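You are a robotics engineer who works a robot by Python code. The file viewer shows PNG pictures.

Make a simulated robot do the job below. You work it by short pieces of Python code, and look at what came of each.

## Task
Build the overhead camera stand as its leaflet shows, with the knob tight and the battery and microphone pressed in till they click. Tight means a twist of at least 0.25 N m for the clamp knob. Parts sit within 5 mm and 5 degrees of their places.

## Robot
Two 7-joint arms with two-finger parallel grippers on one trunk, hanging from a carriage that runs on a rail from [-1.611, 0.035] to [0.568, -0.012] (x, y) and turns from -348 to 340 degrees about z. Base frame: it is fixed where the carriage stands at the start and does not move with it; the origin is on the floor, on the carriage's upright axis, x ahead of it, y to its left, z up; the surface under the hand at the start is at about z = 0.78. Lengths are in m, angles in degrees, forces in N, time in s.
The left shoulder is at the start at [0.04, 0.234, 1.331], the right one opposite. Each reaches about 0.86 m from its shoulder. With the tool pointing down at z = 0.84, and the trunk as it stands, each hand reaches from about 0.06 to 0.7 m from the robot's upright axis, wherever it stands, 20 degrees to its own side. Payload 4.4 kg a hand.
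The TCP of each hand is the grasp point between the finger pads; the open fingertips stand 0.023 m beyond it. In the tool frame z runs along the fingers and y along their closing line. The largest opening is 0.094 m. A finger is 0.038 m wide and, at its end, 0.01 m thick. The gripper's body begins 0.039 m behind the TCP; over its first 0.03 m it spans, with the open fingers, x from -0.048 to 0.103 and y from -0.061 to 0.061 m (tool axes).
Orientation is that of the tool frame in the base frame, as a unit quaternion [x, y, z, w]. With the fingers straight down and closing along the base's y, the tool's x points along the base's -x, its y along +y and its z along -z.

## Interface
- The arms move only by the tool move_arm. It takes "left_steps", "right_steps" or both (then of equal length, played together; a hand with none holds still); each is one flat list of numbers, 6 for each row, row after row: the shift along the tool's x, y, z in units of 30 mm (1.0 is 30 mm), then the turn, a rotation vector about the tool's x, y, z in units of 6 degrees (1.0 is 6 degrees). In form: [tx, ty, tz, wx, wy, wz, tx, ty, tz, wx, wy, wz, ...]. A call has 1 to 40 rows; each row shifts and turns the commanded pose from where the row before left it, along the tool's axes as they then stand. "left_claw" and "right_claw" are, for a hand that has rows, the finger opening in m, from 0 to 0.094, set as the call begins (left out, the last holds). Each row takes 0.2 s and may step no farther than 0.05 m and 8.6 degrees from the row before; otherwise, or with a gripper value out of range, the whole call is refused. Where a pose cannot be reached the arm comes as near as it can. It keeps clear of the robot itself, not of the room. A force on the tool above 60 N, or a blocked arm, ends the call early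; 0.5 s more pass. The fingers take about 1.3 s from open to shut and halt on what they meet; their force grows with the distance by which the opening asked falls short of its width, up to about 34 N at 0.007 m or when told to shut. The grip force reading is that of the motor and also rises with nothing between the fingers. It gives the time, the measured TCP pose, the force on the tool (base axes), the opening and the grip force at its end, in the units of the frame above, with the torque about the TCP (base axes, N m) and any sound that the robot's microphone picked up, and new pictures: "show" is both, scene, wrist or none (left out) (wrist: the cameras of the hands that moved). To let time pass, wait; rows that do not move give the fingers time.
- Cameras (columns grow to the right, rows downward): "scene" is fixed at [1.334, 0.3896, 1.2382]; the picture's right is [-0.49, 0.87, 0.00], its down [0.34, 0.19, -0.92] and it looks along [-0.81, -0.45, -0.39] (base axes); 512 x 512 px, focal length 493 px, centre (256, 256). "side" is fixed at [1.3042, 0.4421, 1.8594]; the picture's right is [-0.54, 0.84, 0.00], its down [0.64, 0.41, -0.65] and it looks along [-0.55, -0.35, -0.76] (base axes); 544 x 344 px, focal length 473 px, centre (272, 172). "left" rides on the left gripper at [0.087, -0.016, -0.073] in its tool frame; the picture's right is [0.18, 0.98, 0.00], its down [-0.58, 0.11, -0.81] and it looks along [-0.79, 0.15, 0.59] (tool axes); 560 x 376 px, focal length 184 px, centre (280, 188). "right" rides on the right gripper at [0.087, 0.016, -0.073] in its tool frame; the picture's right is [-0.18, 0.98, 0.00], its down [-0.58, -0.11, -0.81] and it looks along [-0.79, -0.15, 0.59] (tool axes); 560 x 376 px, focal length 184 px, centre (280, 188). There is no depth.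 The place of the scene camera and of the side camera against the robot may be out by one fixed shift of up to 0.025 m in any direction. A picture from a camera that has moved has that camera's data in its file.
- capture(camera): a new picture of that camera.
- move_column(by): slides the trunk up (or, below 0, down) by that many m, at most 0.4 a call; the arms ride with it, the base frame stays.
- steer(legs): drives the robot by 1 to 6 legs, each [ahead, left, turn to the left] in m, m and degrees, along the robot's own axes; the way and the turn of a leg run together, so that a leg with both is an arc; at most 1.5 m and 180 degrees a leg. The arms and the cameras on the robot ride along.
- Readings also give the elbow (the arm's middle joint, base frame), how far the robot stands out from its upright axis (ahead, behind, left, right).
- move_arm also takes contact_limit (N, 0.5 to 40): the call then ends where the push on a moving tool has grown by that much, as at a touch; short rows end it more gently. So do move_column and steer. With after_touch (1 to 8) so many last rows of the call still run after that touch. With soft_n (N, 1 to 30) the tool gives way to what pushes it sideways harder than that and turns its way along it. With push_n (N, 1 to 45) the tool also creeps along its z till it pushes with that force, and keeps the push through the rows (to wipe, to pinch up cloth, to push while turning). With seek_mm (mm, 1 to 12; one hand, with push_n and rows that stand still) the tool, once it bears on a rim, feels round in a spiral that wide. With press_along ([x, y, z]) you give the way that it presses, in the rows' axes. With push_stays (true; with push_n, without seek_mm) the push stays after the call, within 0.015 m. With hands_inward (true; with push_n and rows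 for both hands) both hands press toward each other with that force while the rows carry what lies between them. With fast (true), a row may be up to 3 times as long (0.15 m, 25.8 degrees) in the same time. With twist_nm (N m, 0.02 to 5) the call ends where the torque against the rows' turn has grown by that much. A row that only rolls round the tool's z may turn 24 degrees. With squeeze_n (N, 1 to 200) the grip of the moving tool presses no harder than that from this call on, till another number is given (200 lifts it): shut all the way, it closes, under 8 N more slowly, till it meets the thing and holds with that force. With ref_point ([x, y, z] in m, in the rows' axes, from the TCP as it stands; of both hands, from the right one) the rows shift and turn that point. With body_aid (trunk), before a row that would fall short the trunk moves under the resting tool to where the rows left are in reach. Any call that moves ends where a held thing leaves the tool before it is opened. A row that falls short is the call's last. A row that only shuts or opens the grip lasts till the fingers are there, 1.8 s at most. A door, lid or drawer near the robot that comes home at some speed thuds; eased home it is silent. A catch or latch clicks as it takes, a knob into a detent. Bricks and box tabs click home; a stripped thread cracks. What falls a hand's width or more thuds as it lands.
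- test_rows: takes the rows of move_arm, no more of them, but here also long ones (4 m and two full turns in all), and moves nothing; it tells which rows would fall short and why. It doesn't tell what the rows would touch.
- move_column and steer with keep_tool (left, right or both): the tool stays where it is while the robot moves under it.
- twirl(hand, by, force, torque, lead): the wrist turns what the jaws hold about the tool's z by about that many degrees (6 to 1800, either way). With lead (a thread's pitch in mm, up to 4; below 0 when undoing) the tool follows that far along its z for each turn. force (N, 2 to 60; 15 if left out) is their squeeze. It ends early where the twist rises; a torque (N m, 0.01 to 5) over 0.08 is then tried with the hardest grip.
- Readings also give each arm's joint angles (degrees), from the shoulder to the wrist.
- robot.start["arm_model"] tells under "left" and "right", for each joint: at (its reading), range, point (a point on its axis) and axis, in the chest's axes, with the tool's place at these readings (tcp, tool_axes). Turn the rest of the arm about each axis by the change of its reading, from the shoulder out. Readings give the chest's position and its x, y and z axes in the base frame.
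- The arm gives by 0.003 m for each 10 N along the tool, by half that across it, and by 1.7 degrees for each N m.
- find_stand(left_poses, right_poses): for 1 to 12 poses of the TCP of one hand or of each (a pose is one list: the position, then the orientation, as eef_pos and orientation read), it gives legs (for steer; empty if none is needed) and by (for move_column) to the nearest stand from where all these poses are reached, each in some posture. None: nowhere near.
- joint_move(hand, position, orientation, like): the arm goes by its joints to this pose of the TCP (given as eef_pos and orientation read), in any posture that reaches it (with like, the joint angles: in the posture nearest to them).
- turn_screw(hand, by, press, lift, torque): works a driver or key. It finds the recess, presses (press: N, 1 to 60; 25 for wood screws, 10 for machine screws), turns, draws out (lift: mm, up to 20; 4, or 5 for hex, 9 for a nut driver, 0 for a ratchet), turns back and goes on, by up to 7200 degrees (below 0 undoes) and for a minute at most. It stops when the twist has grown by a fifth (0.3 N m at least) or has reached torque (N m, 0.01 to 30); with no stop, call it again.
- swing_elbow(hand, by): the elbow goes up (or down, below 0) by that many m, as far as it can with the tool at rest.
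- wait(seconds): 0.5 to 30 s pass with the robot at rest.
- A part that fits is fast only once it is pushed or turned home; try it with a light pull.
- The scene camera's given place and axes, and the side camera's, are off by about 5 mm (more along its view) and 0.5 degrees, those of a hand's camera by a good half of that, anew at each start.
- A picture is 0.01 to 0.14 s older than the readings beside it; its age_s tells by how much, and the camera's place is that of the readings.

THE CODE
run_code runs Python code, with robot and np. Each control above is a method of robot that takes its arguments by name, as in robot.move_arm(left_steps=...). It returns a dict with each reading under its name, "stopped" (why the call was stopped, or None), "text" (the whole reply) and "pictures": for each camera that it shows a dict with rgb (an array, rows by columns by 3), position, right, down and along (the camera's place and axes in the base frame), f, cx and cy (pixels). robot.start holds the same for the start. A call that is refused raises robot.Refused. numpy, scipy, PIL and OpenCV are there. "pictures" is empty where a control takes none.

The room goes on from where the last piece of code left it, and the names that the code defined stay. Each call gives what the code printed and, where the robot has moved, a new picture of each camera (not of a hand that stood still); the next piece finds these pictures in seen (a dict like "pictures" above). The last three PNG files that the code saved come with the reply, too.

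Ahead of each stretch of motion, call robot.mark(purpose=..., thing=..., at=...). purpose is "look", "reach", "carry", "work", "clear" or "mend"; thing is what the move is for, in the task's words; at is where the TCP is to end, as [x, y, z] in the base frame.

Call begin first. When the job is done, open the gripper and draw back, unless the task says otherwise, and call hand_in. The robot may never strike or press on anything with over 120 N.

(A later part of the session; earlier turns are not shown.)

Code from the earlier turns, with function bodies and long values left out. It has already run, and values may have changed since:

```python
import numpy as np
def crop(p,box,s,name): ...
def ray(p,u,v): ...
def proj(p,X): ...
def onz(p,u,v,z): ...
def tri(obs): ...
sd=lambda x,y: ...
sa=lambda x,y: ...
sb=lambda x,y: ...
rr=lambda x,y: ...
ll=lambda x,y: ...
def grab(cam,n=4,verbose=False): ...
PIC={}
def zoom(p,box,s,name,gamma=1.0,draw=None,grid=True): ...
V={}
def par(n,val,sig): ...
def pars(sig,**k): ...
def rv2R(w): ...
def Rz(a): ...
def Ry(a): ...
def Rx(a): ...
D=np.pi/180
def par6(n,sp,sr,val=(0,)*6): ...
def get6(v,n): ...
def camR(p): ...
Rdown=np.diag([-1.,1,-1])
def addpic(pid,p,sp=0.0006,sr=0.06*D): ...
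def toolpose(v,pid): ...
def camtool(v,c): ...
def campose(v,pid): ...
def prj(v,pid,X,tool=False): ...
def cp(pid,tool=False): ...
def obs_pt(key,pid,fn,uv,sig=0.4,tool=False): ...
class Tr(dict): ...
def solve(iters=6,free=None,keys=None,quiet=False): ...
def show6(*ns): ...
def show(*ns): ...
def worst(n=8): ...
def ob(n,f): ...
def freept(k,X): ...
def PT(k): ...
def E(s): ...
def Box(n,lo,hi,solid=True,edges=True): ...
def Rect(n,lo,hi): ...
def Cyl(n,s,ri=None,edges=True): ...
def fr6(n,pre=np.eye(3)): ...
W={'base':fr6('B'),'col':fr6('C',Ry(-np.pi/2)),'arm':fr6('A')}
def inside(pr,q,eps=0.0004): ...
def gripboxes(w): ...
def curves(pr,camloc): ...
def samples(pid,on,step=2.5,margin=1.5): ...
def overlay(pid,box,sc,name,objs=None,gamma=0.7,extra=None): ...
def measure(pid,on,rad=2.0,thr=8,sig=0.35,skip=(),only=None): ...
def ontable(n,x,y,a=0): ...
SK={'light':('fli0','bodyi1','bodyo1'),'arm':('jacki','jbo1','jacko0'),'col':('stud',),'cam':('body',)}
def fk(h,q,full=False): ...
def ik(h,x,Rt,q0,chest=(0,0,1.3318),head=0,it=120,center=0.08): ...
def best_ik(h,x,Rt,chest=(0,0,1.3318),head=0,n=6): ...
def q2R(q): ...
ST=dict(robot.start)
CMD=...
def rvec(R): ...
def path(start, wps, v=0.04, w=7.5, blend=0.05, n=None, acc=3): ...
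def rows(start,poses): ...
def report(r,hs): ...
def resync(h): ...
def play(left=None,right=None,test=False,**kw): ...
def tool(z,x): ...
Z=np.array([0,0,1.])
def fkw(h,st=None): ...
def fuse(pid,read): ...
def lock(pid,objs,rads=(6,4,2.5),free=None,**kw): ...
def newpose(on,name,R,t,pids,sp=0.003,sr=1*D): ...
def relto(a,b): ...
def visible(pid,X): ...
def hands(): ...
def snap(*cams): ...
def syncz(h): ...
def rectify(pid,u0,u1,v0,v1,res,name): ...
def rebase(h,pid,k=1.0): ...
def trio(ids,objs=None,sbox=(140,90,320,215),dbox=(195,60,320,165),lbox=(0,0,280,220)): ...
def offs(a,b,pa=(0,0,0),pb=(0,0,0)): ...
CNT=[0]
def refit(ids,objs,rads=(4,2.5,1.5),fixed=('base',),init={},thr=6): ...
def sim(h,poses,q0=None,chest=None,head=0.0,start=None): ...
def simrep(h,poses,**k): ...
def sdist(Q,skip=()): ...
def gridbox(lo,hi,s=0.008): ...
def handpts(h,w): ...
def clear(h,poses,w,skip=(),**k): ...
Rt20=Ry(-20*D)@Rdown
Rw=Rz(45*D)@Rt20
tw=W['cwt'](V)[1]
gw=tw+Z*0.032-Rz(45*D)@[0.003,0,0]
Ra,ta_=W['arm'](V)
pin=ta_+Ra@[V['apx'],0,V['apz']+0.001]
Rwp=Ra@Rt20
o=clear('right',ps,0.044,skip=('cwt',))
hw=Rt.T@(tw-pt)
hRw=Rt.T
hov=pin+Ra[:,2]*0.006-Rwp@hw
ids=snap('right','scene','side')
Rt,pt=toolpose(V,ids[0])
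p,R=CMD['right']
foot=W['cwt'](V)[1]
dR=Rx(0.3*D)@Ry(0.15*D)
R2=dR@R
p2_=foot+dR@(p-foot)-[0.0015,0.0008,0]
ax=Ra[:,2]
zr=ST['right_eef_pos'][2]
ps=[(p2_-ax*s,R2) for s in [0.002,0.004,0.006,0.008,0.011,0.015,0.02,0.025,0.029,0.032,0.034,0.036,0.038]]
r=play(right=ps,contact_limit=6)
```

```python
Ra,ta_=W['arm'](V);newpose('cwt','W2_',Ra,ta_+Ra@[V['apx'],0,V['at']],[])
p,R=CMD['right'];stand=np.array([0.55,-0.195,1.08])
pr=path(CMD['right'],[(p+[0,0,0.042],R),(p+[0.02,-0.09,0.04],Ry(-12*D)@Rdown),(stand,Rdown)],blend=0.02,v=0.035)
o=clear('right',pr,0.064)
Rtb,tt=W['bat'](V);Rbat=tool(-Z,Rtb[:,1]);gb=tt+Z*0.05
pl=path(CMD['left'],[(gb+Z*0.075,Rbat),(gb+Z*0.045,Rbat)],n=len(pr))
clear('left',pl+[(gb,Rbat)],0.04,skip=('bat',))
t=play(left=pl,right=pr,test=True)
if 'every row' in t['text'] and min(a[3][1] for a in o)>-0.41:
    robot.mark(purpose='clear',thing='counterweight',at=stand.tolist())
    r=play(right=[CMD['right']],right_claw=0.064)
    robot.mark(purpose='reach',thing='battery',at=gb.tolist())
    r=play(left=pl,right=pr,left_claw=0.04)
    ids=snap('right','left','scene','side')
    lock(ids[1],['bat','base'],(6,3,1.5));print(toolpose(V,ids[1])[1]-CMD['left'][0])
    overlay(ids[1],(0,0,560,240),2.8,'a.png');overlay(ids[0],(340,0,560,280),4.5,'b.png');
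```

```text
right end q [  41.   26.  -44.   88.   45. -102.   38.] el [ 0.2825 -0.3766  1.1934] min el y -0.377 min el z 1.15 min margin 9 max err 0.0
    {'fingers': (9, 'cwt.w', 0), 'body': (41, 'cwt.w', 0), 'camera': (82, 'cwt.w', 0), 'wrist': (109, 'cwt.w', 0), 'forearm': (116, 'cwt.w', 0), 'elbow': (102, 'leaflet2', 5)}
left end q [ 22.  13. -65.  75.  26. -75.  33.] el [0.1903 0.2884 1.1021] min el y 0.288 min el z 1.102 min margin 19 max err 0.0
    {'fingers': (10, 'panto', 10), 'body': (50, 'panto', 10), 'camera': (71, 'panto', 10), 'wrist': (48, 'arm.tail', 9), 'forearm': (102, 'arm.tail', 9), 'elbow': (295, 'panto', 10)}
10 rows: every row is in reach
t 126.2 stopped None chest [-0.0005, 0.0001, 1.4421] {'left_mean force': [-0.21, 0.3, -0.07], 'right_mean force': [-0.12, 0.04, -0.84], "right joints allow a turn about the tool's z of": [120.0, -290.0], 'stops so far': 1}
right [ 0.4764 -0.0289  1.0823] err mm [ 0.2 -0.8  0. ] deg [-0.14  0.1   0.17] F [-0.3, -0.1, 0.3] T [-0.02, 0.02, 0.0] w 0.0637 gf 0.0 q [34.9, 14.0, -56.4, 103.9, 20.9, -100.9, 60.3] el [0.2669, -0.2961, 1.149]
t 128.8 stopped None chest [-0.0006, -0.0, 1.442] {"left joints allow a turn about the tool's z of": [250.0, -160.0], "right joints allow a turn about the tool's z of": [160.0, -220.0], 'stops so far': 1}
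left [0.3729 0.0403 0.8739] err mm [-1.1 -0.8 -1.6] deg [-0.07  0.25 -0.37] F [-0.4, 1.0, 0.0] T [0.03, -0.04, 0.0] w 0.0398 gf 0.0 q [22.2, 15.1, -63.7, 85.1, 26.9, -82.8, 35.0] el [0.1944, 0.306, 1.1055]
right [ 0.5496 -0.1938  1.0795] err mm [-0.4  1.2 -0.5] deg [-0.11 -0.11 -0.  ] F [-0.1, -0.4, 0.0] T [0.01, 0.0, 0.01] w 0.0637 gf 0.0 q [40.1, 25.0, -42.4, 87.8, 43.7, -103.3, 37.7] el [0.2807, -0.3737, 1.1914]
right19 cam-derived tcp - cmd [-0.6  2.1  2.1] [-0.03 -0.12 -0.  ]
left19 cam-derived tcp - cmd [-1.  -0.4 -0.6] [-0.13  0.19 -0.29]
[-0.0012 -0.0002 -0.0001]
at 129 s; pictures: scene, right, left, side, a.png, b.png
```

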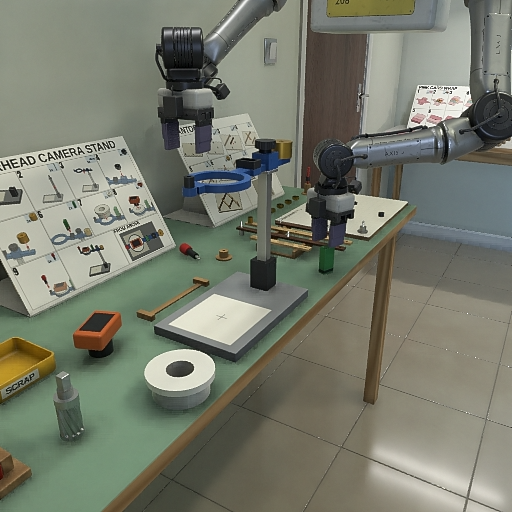

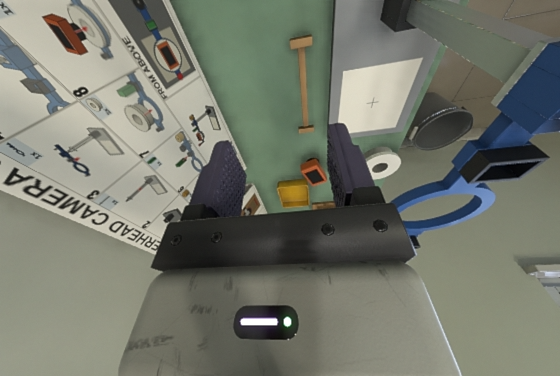

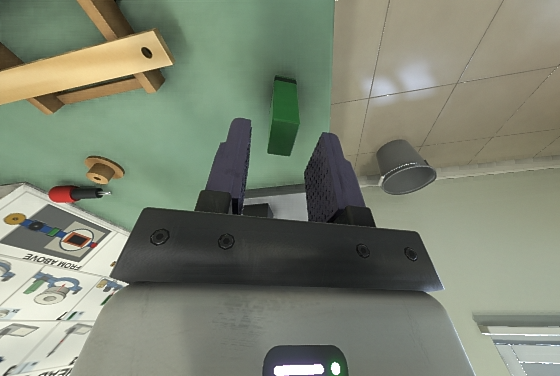

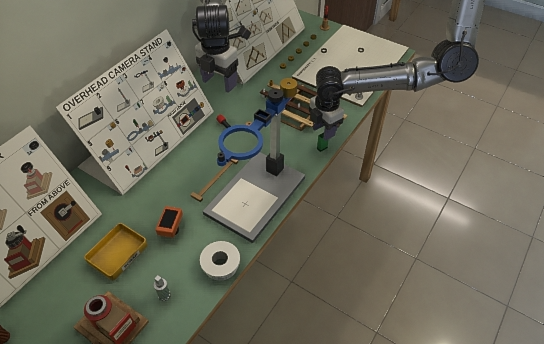

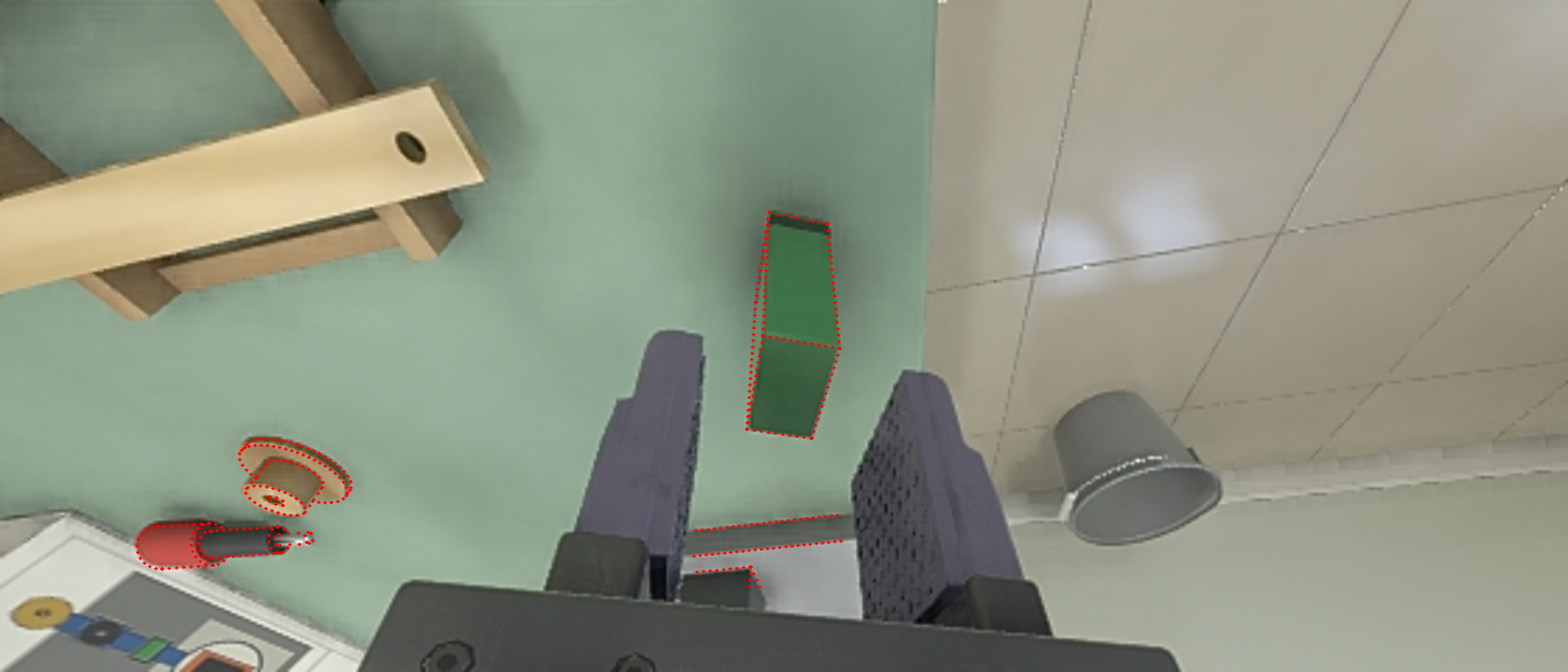

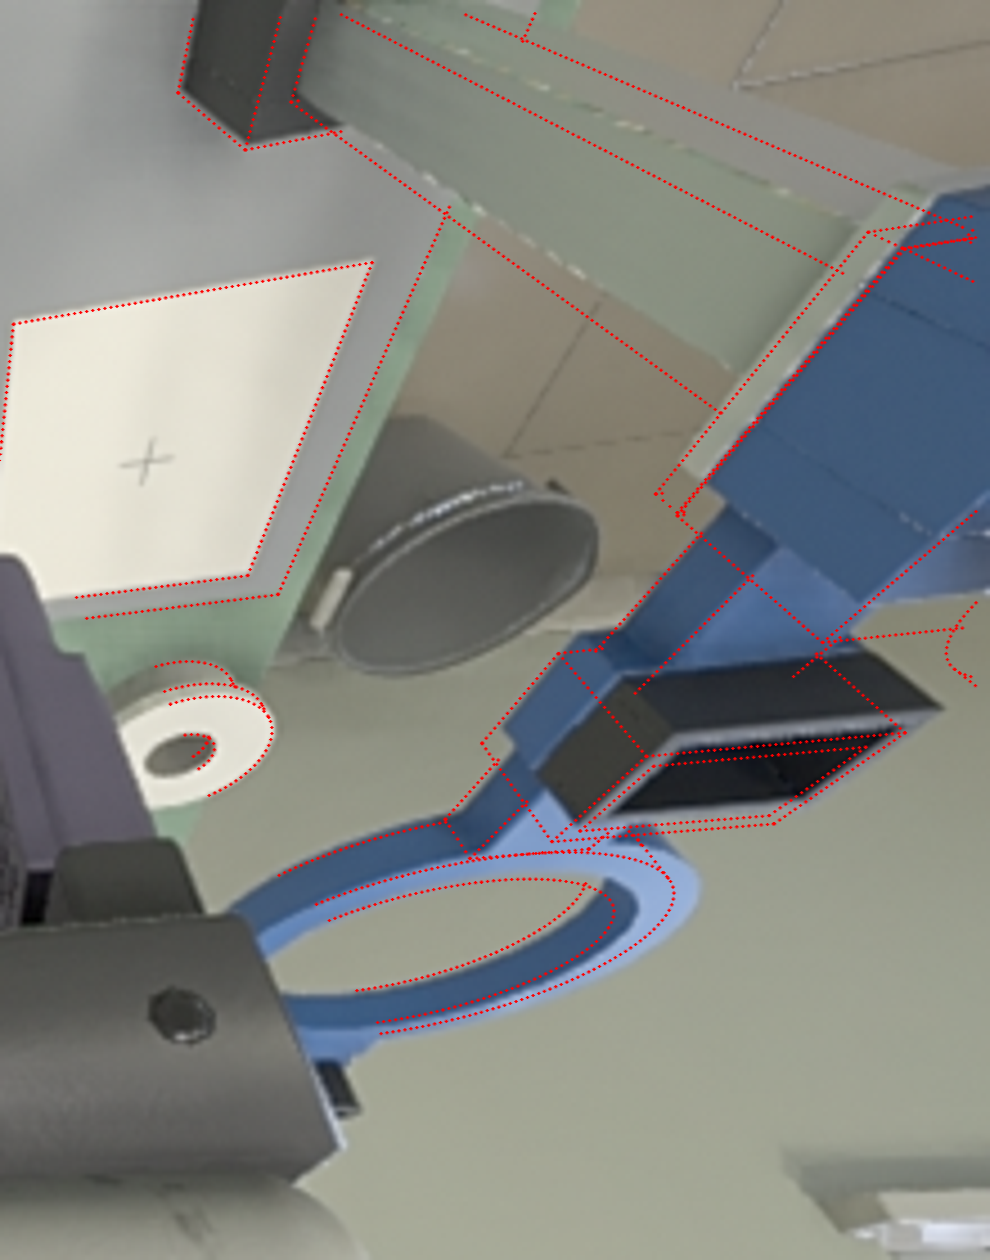

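```python
def leaned(ons,a):
    Rb,tb_=W['base'](V);c=tb_+Z*0.03;dR=Ry(a*D);return {on:(dR@W[on](V)[0],c+dR@(W[on](V)[1]-c)) for on in ons}
ini=leaned(['col','arm','knob','cwt'],-1.15)
for on in('knob','cwt'): newpose(on,on+'19_',*ini[on],ids)
refit(ids,['col','arm'],init=ini,rads=(5,3,2,1.5))
def rides(on,loc,pids=()):
    def f(v,fr=W['arm']):
        R,t=fr(v);return R,t+R@loc(v)
    W[on]=f
    for p in pids: PIC[p]['W'][on]=f
RID={'knob':E('0,0,ahz+0.0004'),'cwt':E('apx,0,at')}
def ride(pids=()):
    for on,l in RID.items(): rides(on,l,pids)
ride(ids)
offs('arm','base');overlay(ids[0],(340,0,560,280),4.5,'b.png')
rebase('left',ids[1]);rebase('right',ids[0])
Rtb,tt=W['bat'](V);Rbat=tool(-Z,Rtb[:,1]);gb=tt+Z*0.05
r=play(left=path(CMD['left'],[(gb,Rbat)],v=0.025))
if not r['stopped']:
    r=play(left=[CMD['left']],left_claw=0.0)
Ra,ta_=W['arm'](V);bay=ta_+Ra@[V['abx'],0,V['abz']];Rbp=tool(-Ra[:,2],Ra[:,1]);hov=bay+Ra[:,2]*0.056
ps=path(CMD['left'],[(gb+[0.005,0.012,0.06],Rbat),(np.array([0.50,0.10,1.06]),Rz(-60*D)@Rdown),(hov+[-0.01,0.05,0.02],Rz(5*D)@Rbp),(hov+Z*0.012,Rbp),(hov,Rbp)])
o=clear('left',ps,0.018,skip=('bat',))
print('bat clearance',[round(sdist(np.array([p+R[:,2]*0.035]),('bat',))[0][0]-0.023,3) for p,R in ps])
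t=play(left=ps,test=True)
```

```text
arm - base mm [ -1.61   0.41 240.94] tilt a [-0.46 -0.11] tilt b [ 0. -0.] yaws [-1.53 -1.19]
t 129.9 stopped None chest [-0.0005, 0.0001, 1.442] {"left joints allow a turn about the tool's z of": [240.0, -160.0], 'stops so far': 1}
left [0.3746 0.0426 0.8302] err mm [ 0.6  1.5 -0.3] deg [-0.05  0.36 -0.37] F [-1.2, -0.5, 0.4] T [-0.02, -0.03, 0.02] w 0.0398 gf 0.1 q [21.5, 12.6, -64.2, 75.6, 25.8, -75.7, 32.4] el [0.1894, 0.2855, 1.1001]
t 130.9 stopped None chest [-0.0005, 0.0001, 1.442] {'left_mean force': [-0.09, -0.12, -0.01], 'right_mean force': [0.04, 0.03, -0.03], "left joints allow a turn about the tool's z of": [240.0, -160.0], 'stops so far': 1}
left [0.3745 0.0424 0.8304] err mm [ 0.5  1.3 -0.1] deg [-0.07  0.25 -0.48] F [-0.3, -0.1, 0.5] T [-0.01, 0.03, 0.0] w 0.0173 gf 33.8 q [21.5, 12.6, -64.2, 75.6, 25.8, -75.7, 32.4] el [0.1894, 0.2855, 1.1001]
left end q [ 62.   1. -67.  61.  54. -94. -39.] el [0.3764 0.214  1.2767] min el y 0.214 min el z 1.102 min margin 16 max err 0.0
    {'fingers': (15, 'panto', 0), 'body': (41, 'cwt.w', 5), 'camera': (77, 'panto', 0), 'wrist': (39, 'cwt.w', 3), 'forearm': (97, 'cwt.w', 4), 'elbow': (243, 'cwt.w', 14)}
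bat clearance [np.float64(0.017), np.float64(0.018), np.float64(0.036), np.float64(0.07), np.float64(0.109), np.float64(0.105), np.float64(0.093), np.float64(0.082), np.float64(0.071), np.float64(0.051), np.float64(0.032), np.float64(0.022), np.float64(0.012), np.float64(0.004), np.float64(-0.002)]
15 rows: every row is in reach
at 131 s; pictures: scene, left, side, b.png
```

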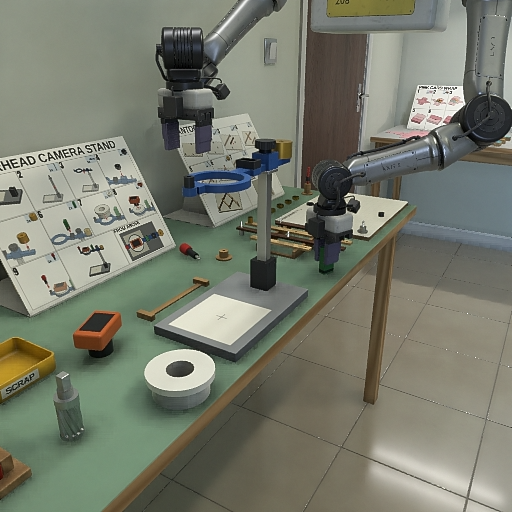

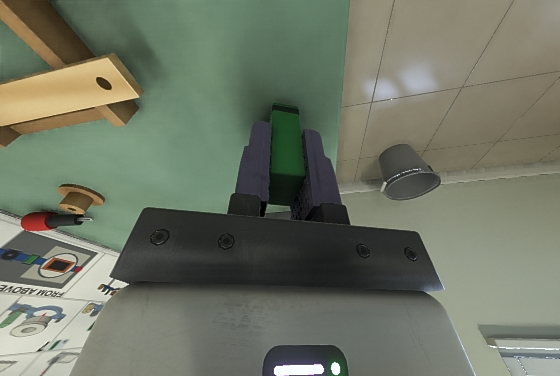

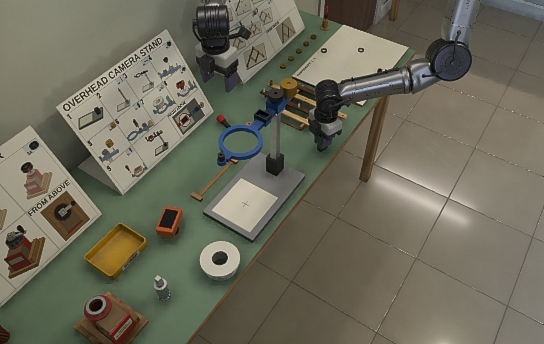

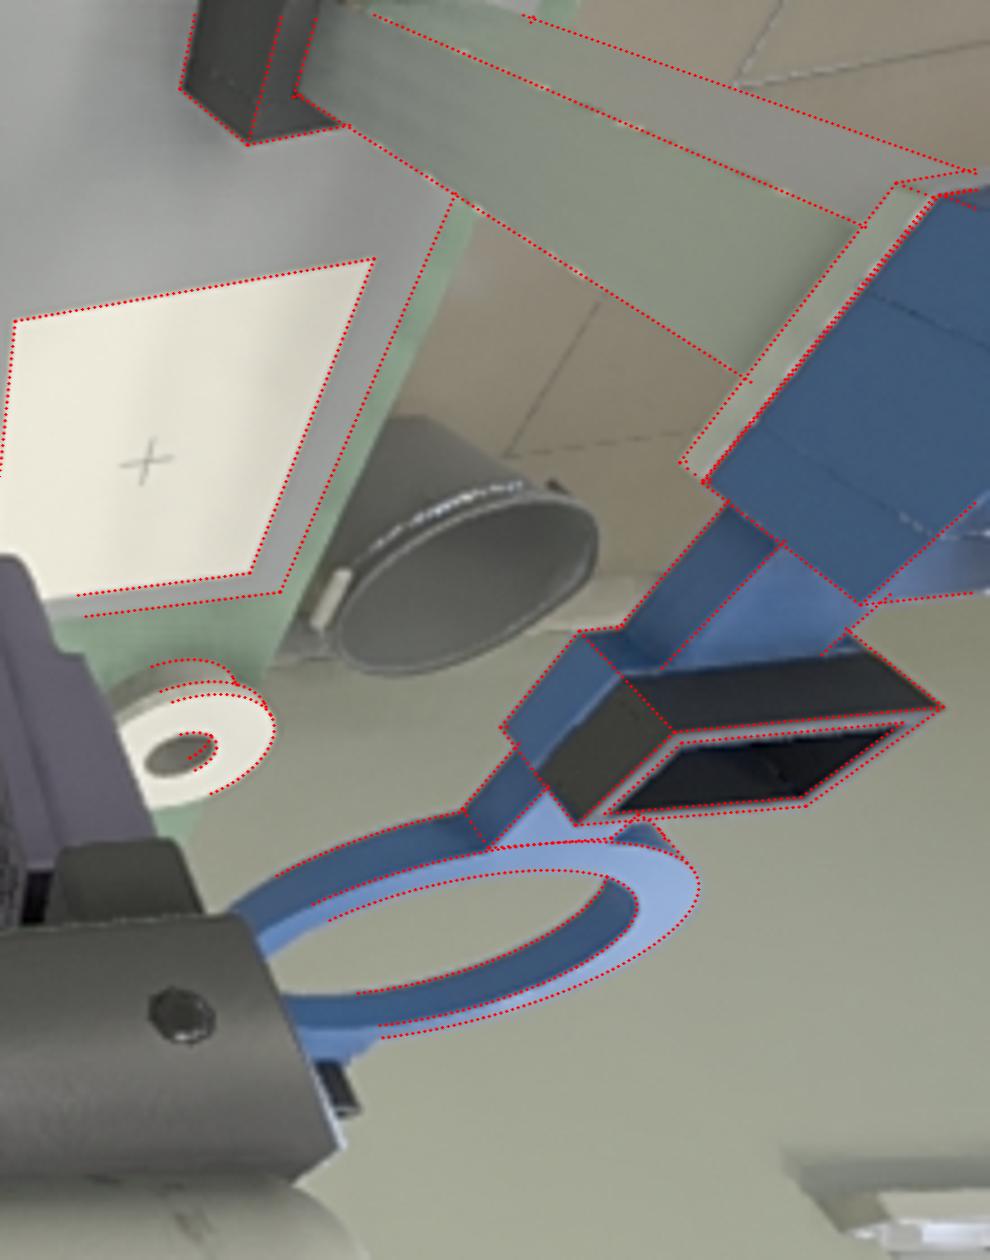

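```python
ids=snap('left');lock(ids[0],['base','hold'],(4,2,1.5));refit(ids,['bat'],fixed=('base','hold'),rads=(3,2,1.5))
Rt,pt=toolpose(V,ids[0]);hb=Rt.T@(W['bat'](V)[1]-pt);hRb=Rt.T@W['bat'](V)[0];print(hb,hRb,pt-CMD['left'][0])
hov=bay+Ra[:,2]*0.006-Rbp@(hb*[1,0,1])-[0.0005,0.001,0];Rbp2=Rz(0.4*D)@Ry(-0.2*D)@Rbp
ps=path(CMD['left'],[(gb+[0.005,0.012,0.06],Rbat),(np.array([0.50,0.10,1.06]),Rz(-60*D)@Rdown),(hov+[-0.01,0.05,0.02],Rz(5*D)@Rbp),(hov+Z*0.012,Rbp2),(hov,Rbp2)])
robot.mark(purpose='carry',thing='battery',at=(hov-Z*0.02).tolist())
r=play(left=ps)
ids=snap('right','left','scene','side')
def hover(ids,h,on,hR,ht,fixed=('base','arm','col'),rads=(2.5,1.5)):
    p,R=CMD[h];pid=[i for i in ids if i.startswith(h)][0];CNT[0]+=1
    newpose(on,f'O{CNT[0]}_',R@hR,p+R@ht,ids)
    lock(pid,list(fixed),(4,2.5,1.5));Rt,pt=toolpose(V,pid)
    refit(ids,[on],fixed=fixed,init={on:(Rt@hR,pt+Rt@ht)},rads=rads)
    Rt,pt=toolpose(V,pid);print('in tool',Rt.T@(W[on](V)[1]-pt),'was',ht,'tcp-cmd',pt-p)
hover(ids,'left','bat',hRb,hb)
d=offs('bat','arm',pb=(V['abx'],0,V['abz']))
overlay(ids[1],(200,30,370,220),7,'a.png');overlay(ids[0],(420,100,560,280),7,'b.png');overlay(ids[2],(215,115,295,195),12,'c.png');
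```

```text
left20 cam-derived tcp - cmd [ 0.1 -0.9  1.7] [-0.08  0.17 -0.39]
[0.0008 0.0003 0.0503] [[ 0.0226  0.9997  0.0046]
 [ 0.9996 -0.0225 -0.0146]
 [-0.0145  0.0049 -0.9999]] [ 0.0023 -0.002   0.0003]
t 134.5 stopped None chest [-0.0006, -0.0009, 1.4426] {"left joints allow a turn about the tool's z of": [140.0, -240.0], 'stops so far': 1}
left [ 0.5963 -0.032   1.1195] err mm [ 2.6  0.4 -0.5] deg [-0.11  0.17 -0.49] F [-0.5, -0.5, 0.2] T [0.02, -0.02, 0.0] w 0.0173 gf 33.7 q [61.9, 0.9, -66.5, 60.9, 54.1, -94.0, -39.0] el [0.3785, 0.213, 1.275]
right21 cam-derived tcp - cmd [-1.1  1.7  0.4] [-0.04 -0.14 -0.02]
left21 cam-derived tcp - cmd [ 0.8 -0.9 -0.2] [-0.09  0.21 -0.49]
in tool [0.0005 0.0002 0.0504] was [0.0008 0.0003 0.0503] tcp-cmd [0.0023 0.0008 0.0001]
bat - arm mm [ 1.77 -0.7   5.97] tilt a [-1.21  0.44] tilt b [-0.46 -0.11] yaws [-0.43 -1.53]
at 135 s; pictures: scene, left, side, a.png, b.png, c.png
```

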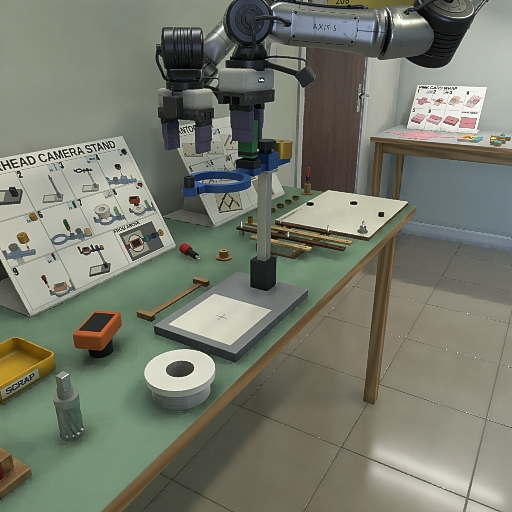

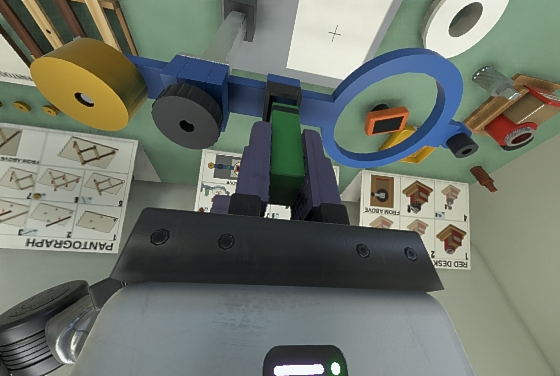

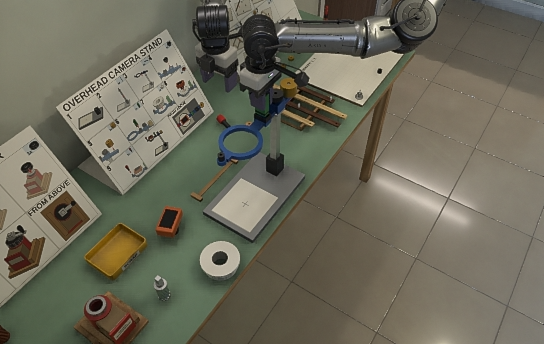

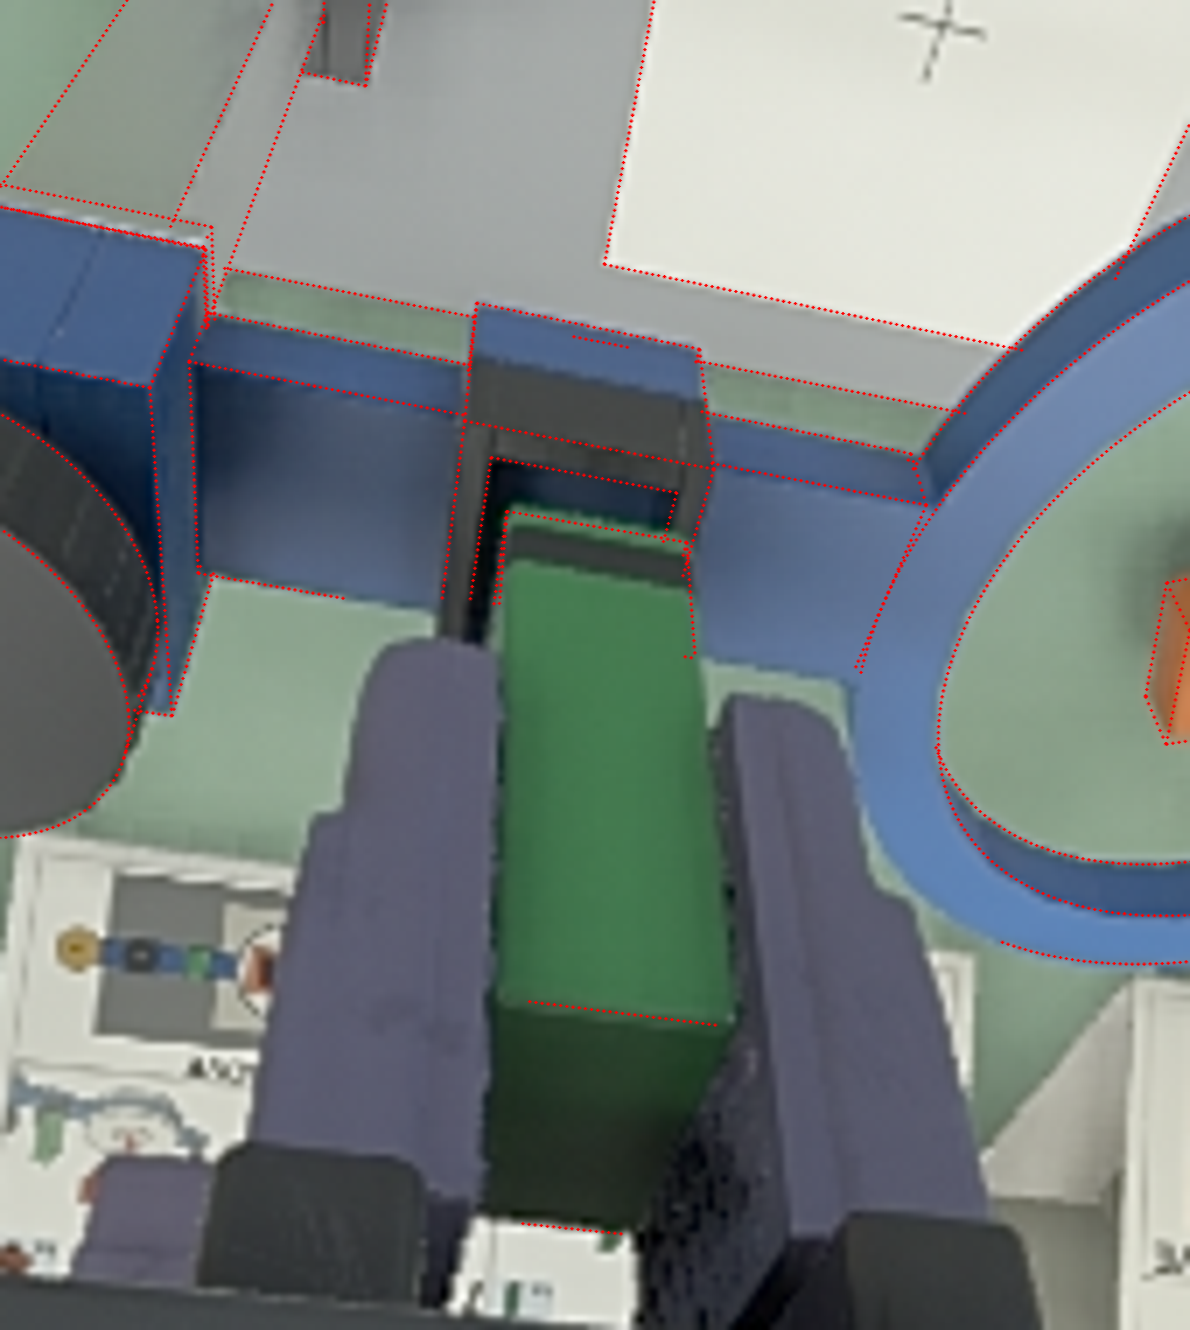

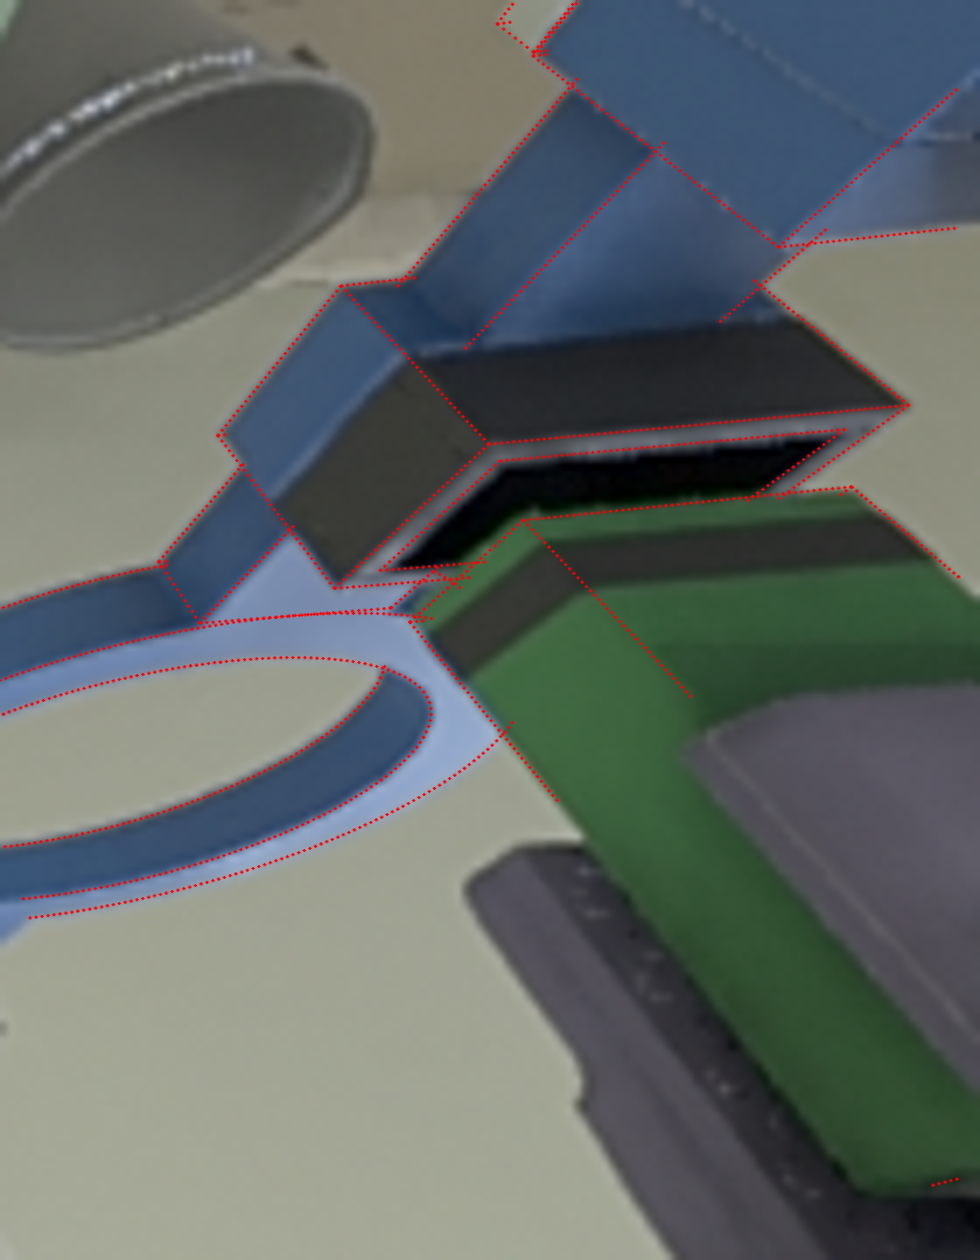

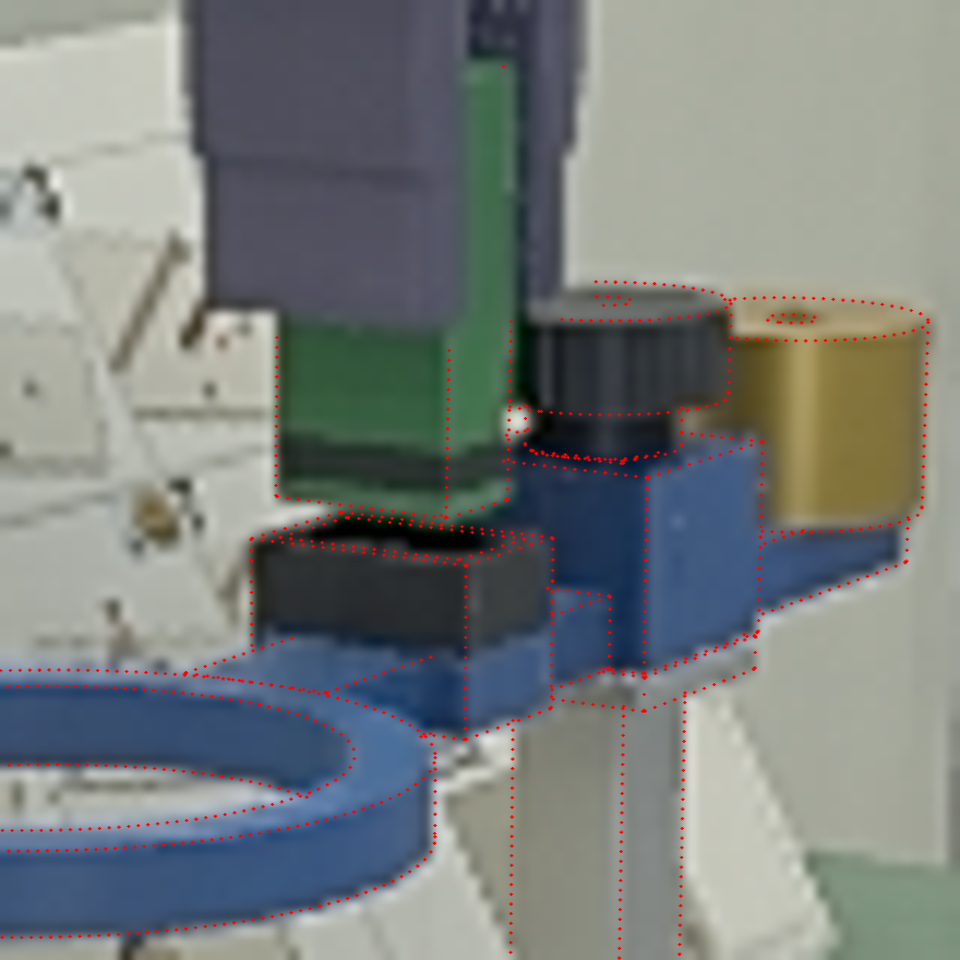

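```python
p,R=CMD['left'];foot=W['bat'](V)[1];dR=Rz(-0.3*D)@Rx(0.4*D)@Ry(0.4*D);R2=dR@R;p2_=foot+dR@(p-foot)-[0.0017,-0.0007,0];ax=Ra[:,2];zr=ST['left_eef_pos'][2];zb=p[2]
ps=[(p2_-ax*s,R2) for s in [0.002,0.004,0.006,0.008,0.011,0.014,0.016,0.018,0.02,0.022]]
r=play(left=ps,contact_limit=5);syncz('left');print('down',p[2]-CMD['left'][0][2],zr-CMD['left'][0][2])
```

```text
t 136.6 stopped stopped in row 8 (left hand): the force on the tool changed by as much as was asked; the commanded pose now lies on the row's line, as far along as the tool got chest [-0.0005, -0.0009, 1.4426] {"left joints allow a turn about the tool's z of": [140.0, -240.0], 'stops so far': 1, 'stopped in row 8 (left hand)': "the force on the tool changed by as much as was asked; the commanded pose now lies on the row's line, as far along as the tool got"}
left [ 0.5938 -0.0324  1.1067] err mm [ 1.2 -0.4  8.7] deg [-0.03  0.09 -0.19] F [0.2, 1.2, 1.5] T [0.07, -0.04, 0.01] w 0.0173 gf 34.2 q [61.1, 0.5, -67.0, 59.9, 53.5, -93.1, -39.2] el [0.3756, 0.2074, 1.2725]
down 0.013309909362724026 0.012799999999999923
at 137 s; pictures: scene, left, side
```

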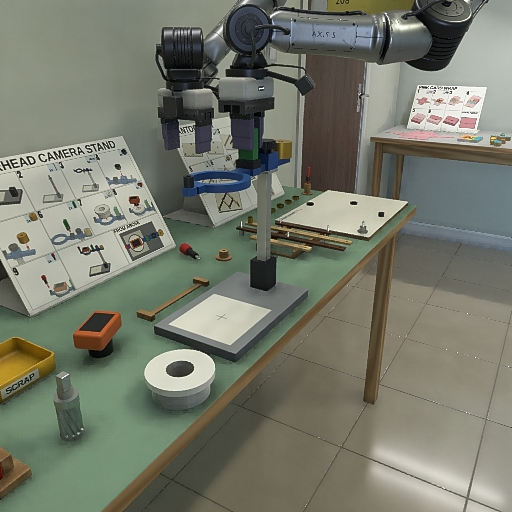

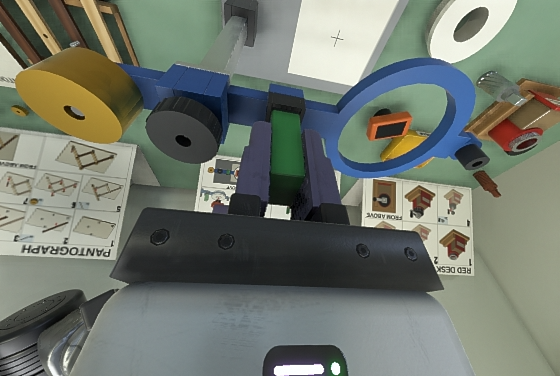

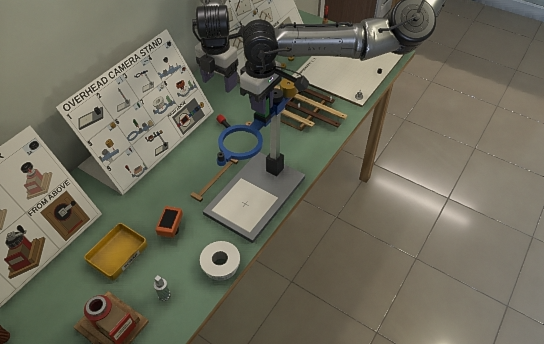

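```python
p,R=CMD['left'];c=W['base'](V)[1]+Z*0.03
ps=[(c+Ry(a*D)@(p-c),Ry(a*D)@R) for a in [0.25,0.5,0.7,0.7,0.7,0.7,0.7,0.7]]
robot.mark(purpose='work',thing='battery',at=(ps[-1][0]-Z*0.007).tolist())
r=play(left=ps,push_n=20);print('down',zb-ST['left_eef_pos'][2],zr-ST['left_eef_pos'][2])
```

```text
t 138.3 stopped None chest [0.0011, 0.0007, 1.4416] {'left_mean force': [0.09, 1.04, 16.09], 'right_mean force': [-0.3, 0.14, -0.26], "left joints allow a turn about the tool's z of": [130.0, -240.0], 'heard': 'snap', 'stops so far': 1}
left [ 0.5981 -0.033   1.1002] err mm [ 2.1 -1.  -5.8] deg [-0.18 -0.12 -0.35] F [0.3, 1.0, 19.8] T [0.14, 0.08, -0.01] w 0.0173 gf 34.0 q [61.1, -0.5, -66.9, 56.8, 53.6, -92.1, -41.0] el [0.3735, 0.203, 1.2724]
down 0.019809909362723976 0.019299999999999873
at 138 s; pictures: scene, left, side
```

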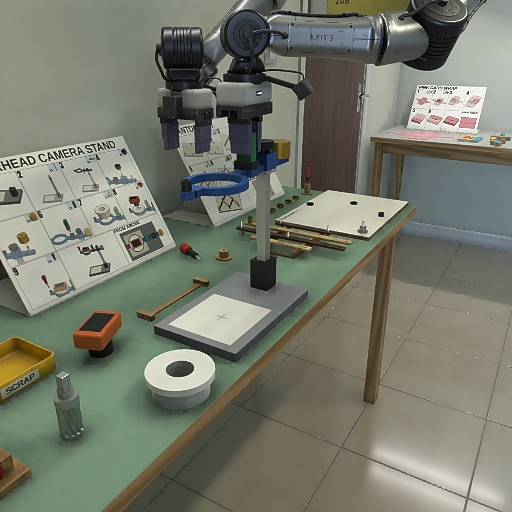

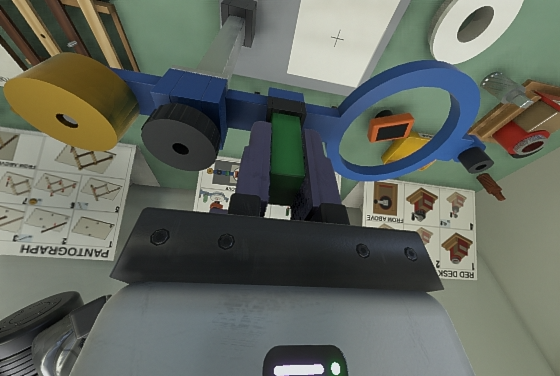

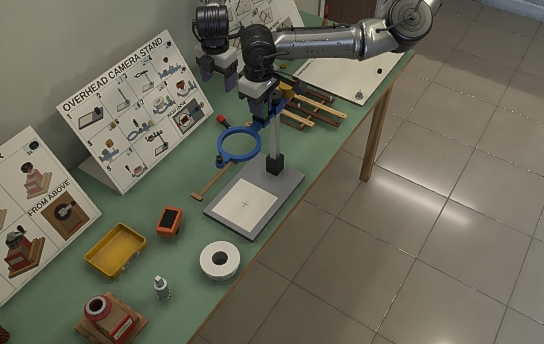

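```python
syncz('left')
ids=snap('right','left','scene','side')
ini=leaned(['col','arm'],0.8);Ra_,ta2=ini['arm'];ini['bat']=(Ra_,ta2+Ra_@[V['abx'],0,V['at']+0.001])
refit(ids,['col','arm','bat'],init=ini,rads=(5,3,2,1.5));ride(ids)
offs('bat','arm',pb=(V['abx'],0,V['at']));offs('arm','base')
Rt,pt=toolpose(V,ids[1]);print(Rt.T@(W['bat'](V)[1]-pt),pt-CMD['left'][0]);Ra,ta_=W['arm'](V);print('by tool',Ra.T@(pt+Rt@hb-ta_))
overlay(ids[1],(200,30,370,220),6,'a.png');overlay(ids[2],(215,115,295,195),12,'c.png');
p,R=CMD['left']
r=play(left=[(p+Z*s,R) for s in (0.0005,0.001,0.001,0.001,0.001)],contact_limit=5)
```

```text
right22 cam-derived tcp - cmd [ 1.7  1.9 -0.4] [-0.03 -0.18  0.  ]
left22 cam-derived tcp - cmd [ 3.  -1.8  0.3] [-0.16  0.08 -0.37]
bat - arm mm [0.46 0.51 1.08] tilt a [-0.26 -0.98] tilt b [ 0.72 -0.37] yaws [-0.42 -1.48]
arm - base mm [  2.29  -1.41 240.94] tilt a [ 0.72 -0.37] tilt b [ 0. -0.] yaws [-1.48 -1.19]
[0.001  0.0006 0.0504] [ 0.0033 -0.0011 -0.0001]
by tool [0.058  0.0003 0.0123]
t 139.3 stopped stopped in row 2 (left hand): the force on the tool changed by as much as was asked; the commanded pose now lies on the row's line, as far along as the tool got chest [-0.0001, -0.0003, 1.4408] {"left joints allow a turn about the tool's z of": [130.0, -240.0], 'stops so far': 1, 'stopped in row 2 (left hand)': "the force on the tool changed by as much as was asked; the commanded pose now lies on the row's line, as far along as the tool got"}
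left [ 0.598  -0.0329  1.0997] err mm [ 2.  -0.9 -1.5] deg [-0.18  0.2  -0.19] F [0.5, 0.5, 1.6] T [-0.01, -0.02, 0.01] w 0.0173 gf 34.0 q [61.0, -0.4, -66.7, 57.1, 53.6, -92.4, -41.0] el [0.3726, 0.2031, 1.2682]
at 139 s; pictures: scene, side, a.png, c.png
```

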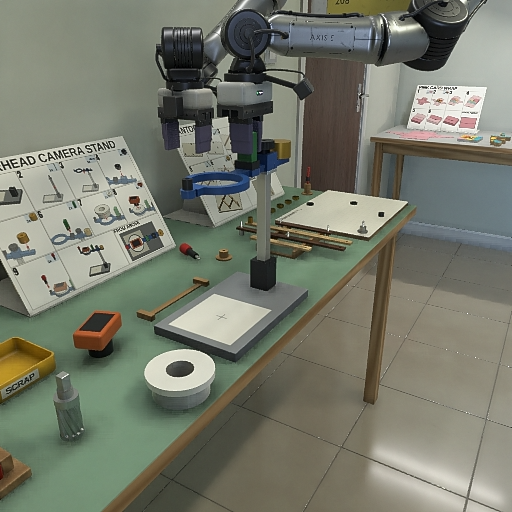

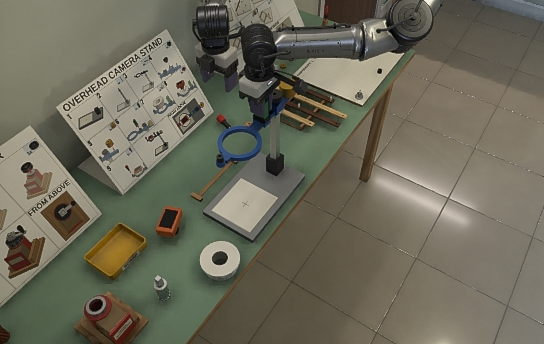

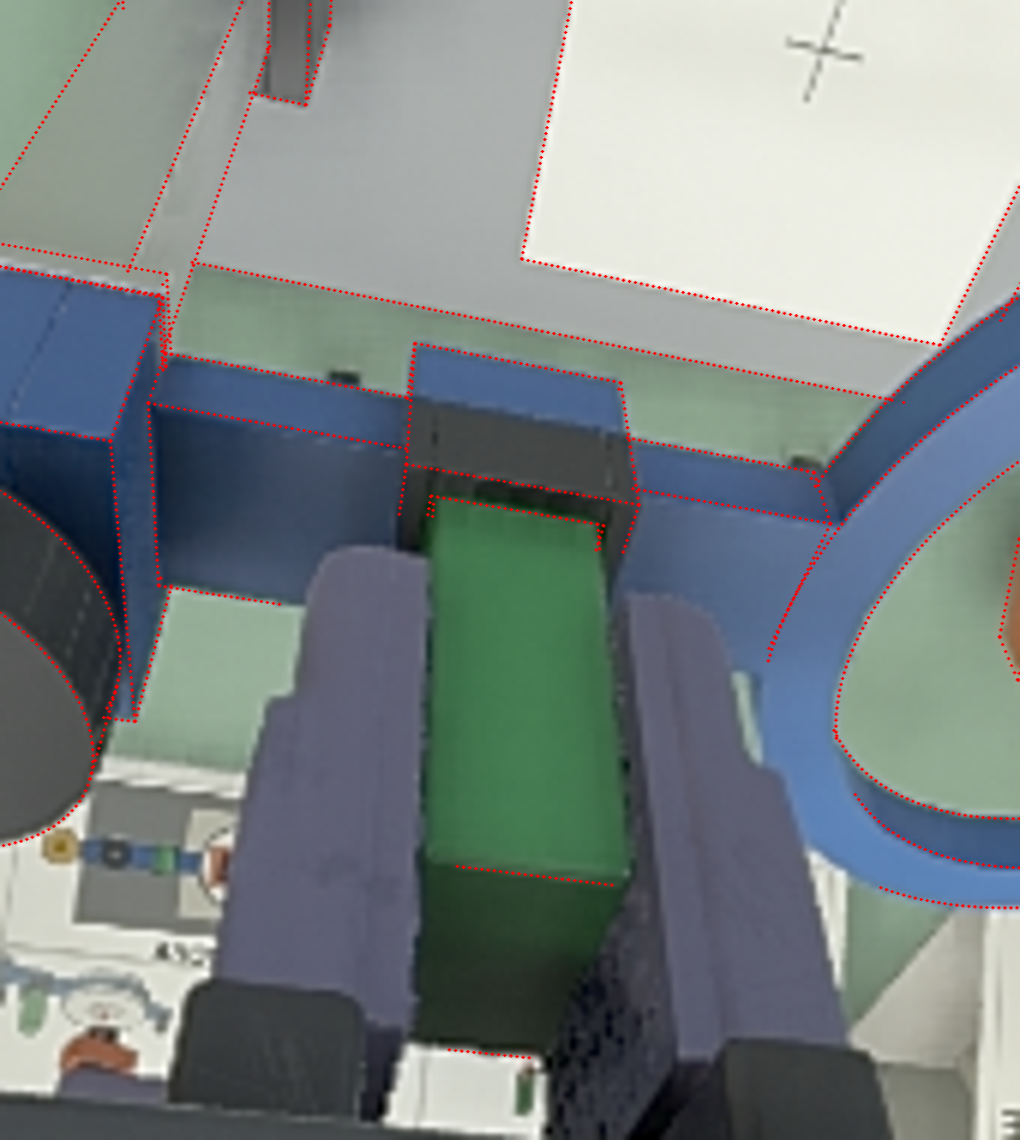

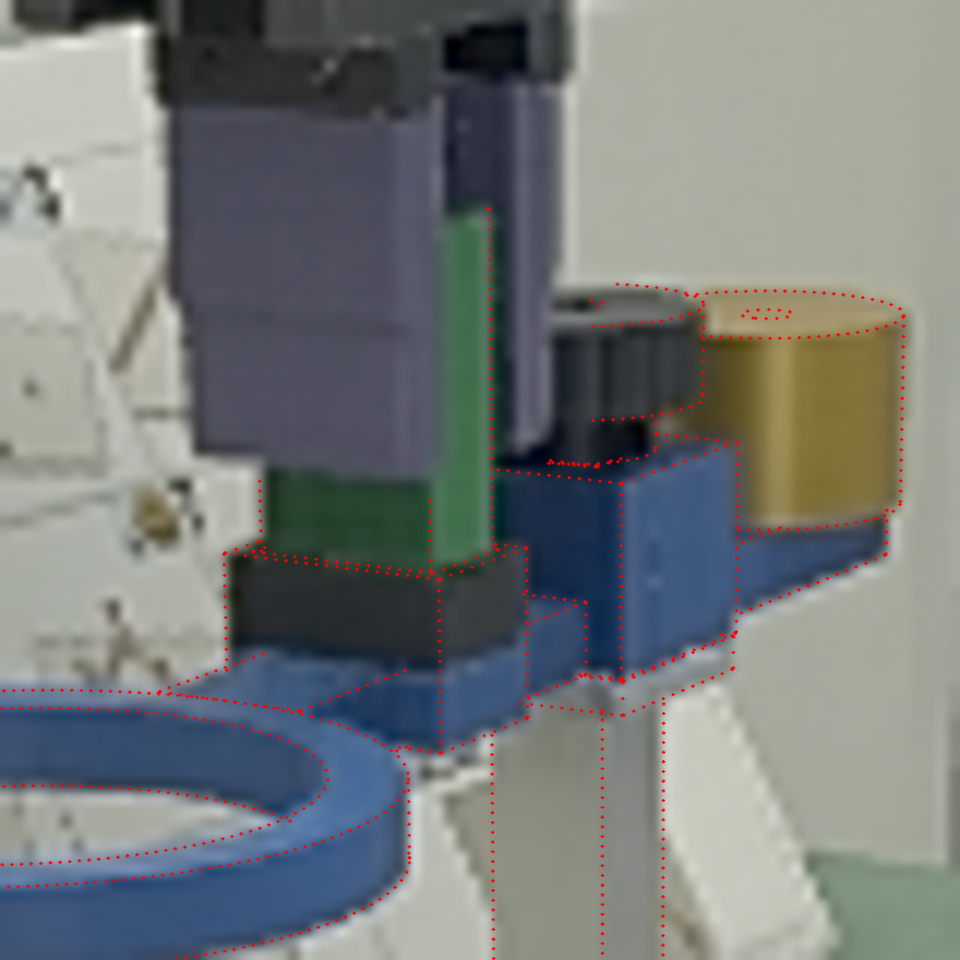

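```python
syncz('left');p,R=CMD['left']
r=play(left=[(p+Z*0.0015,R)]*4)
```

```text
t 140.2 stopped None chest [-0.0004, -0.0003, 1.441] {'left_mean force': [-0.67, -0.45, -1.86], 'right_mean force': [-0.04, -0.06, 0.14], "left joints allow a turn about the tool's z of": [130.0, -240.0], 'stops so far': 1}
left [ 0.5954 -0.0317  1.1014] err mm [-0.6  0.3  0.2] deg [-0.18  0.2  -0.19] F [-1.0, 0.7, -2.1] T [-0.08, -0.03, 0.07] w 0.0173 gf 34.0 q [60.9, -0.1, -66.6, 57.6, 53.6, -92.5, -40.7] el [0.3757, 0.2045, 1.2716]
at 140 s; pictures: scene, side
```

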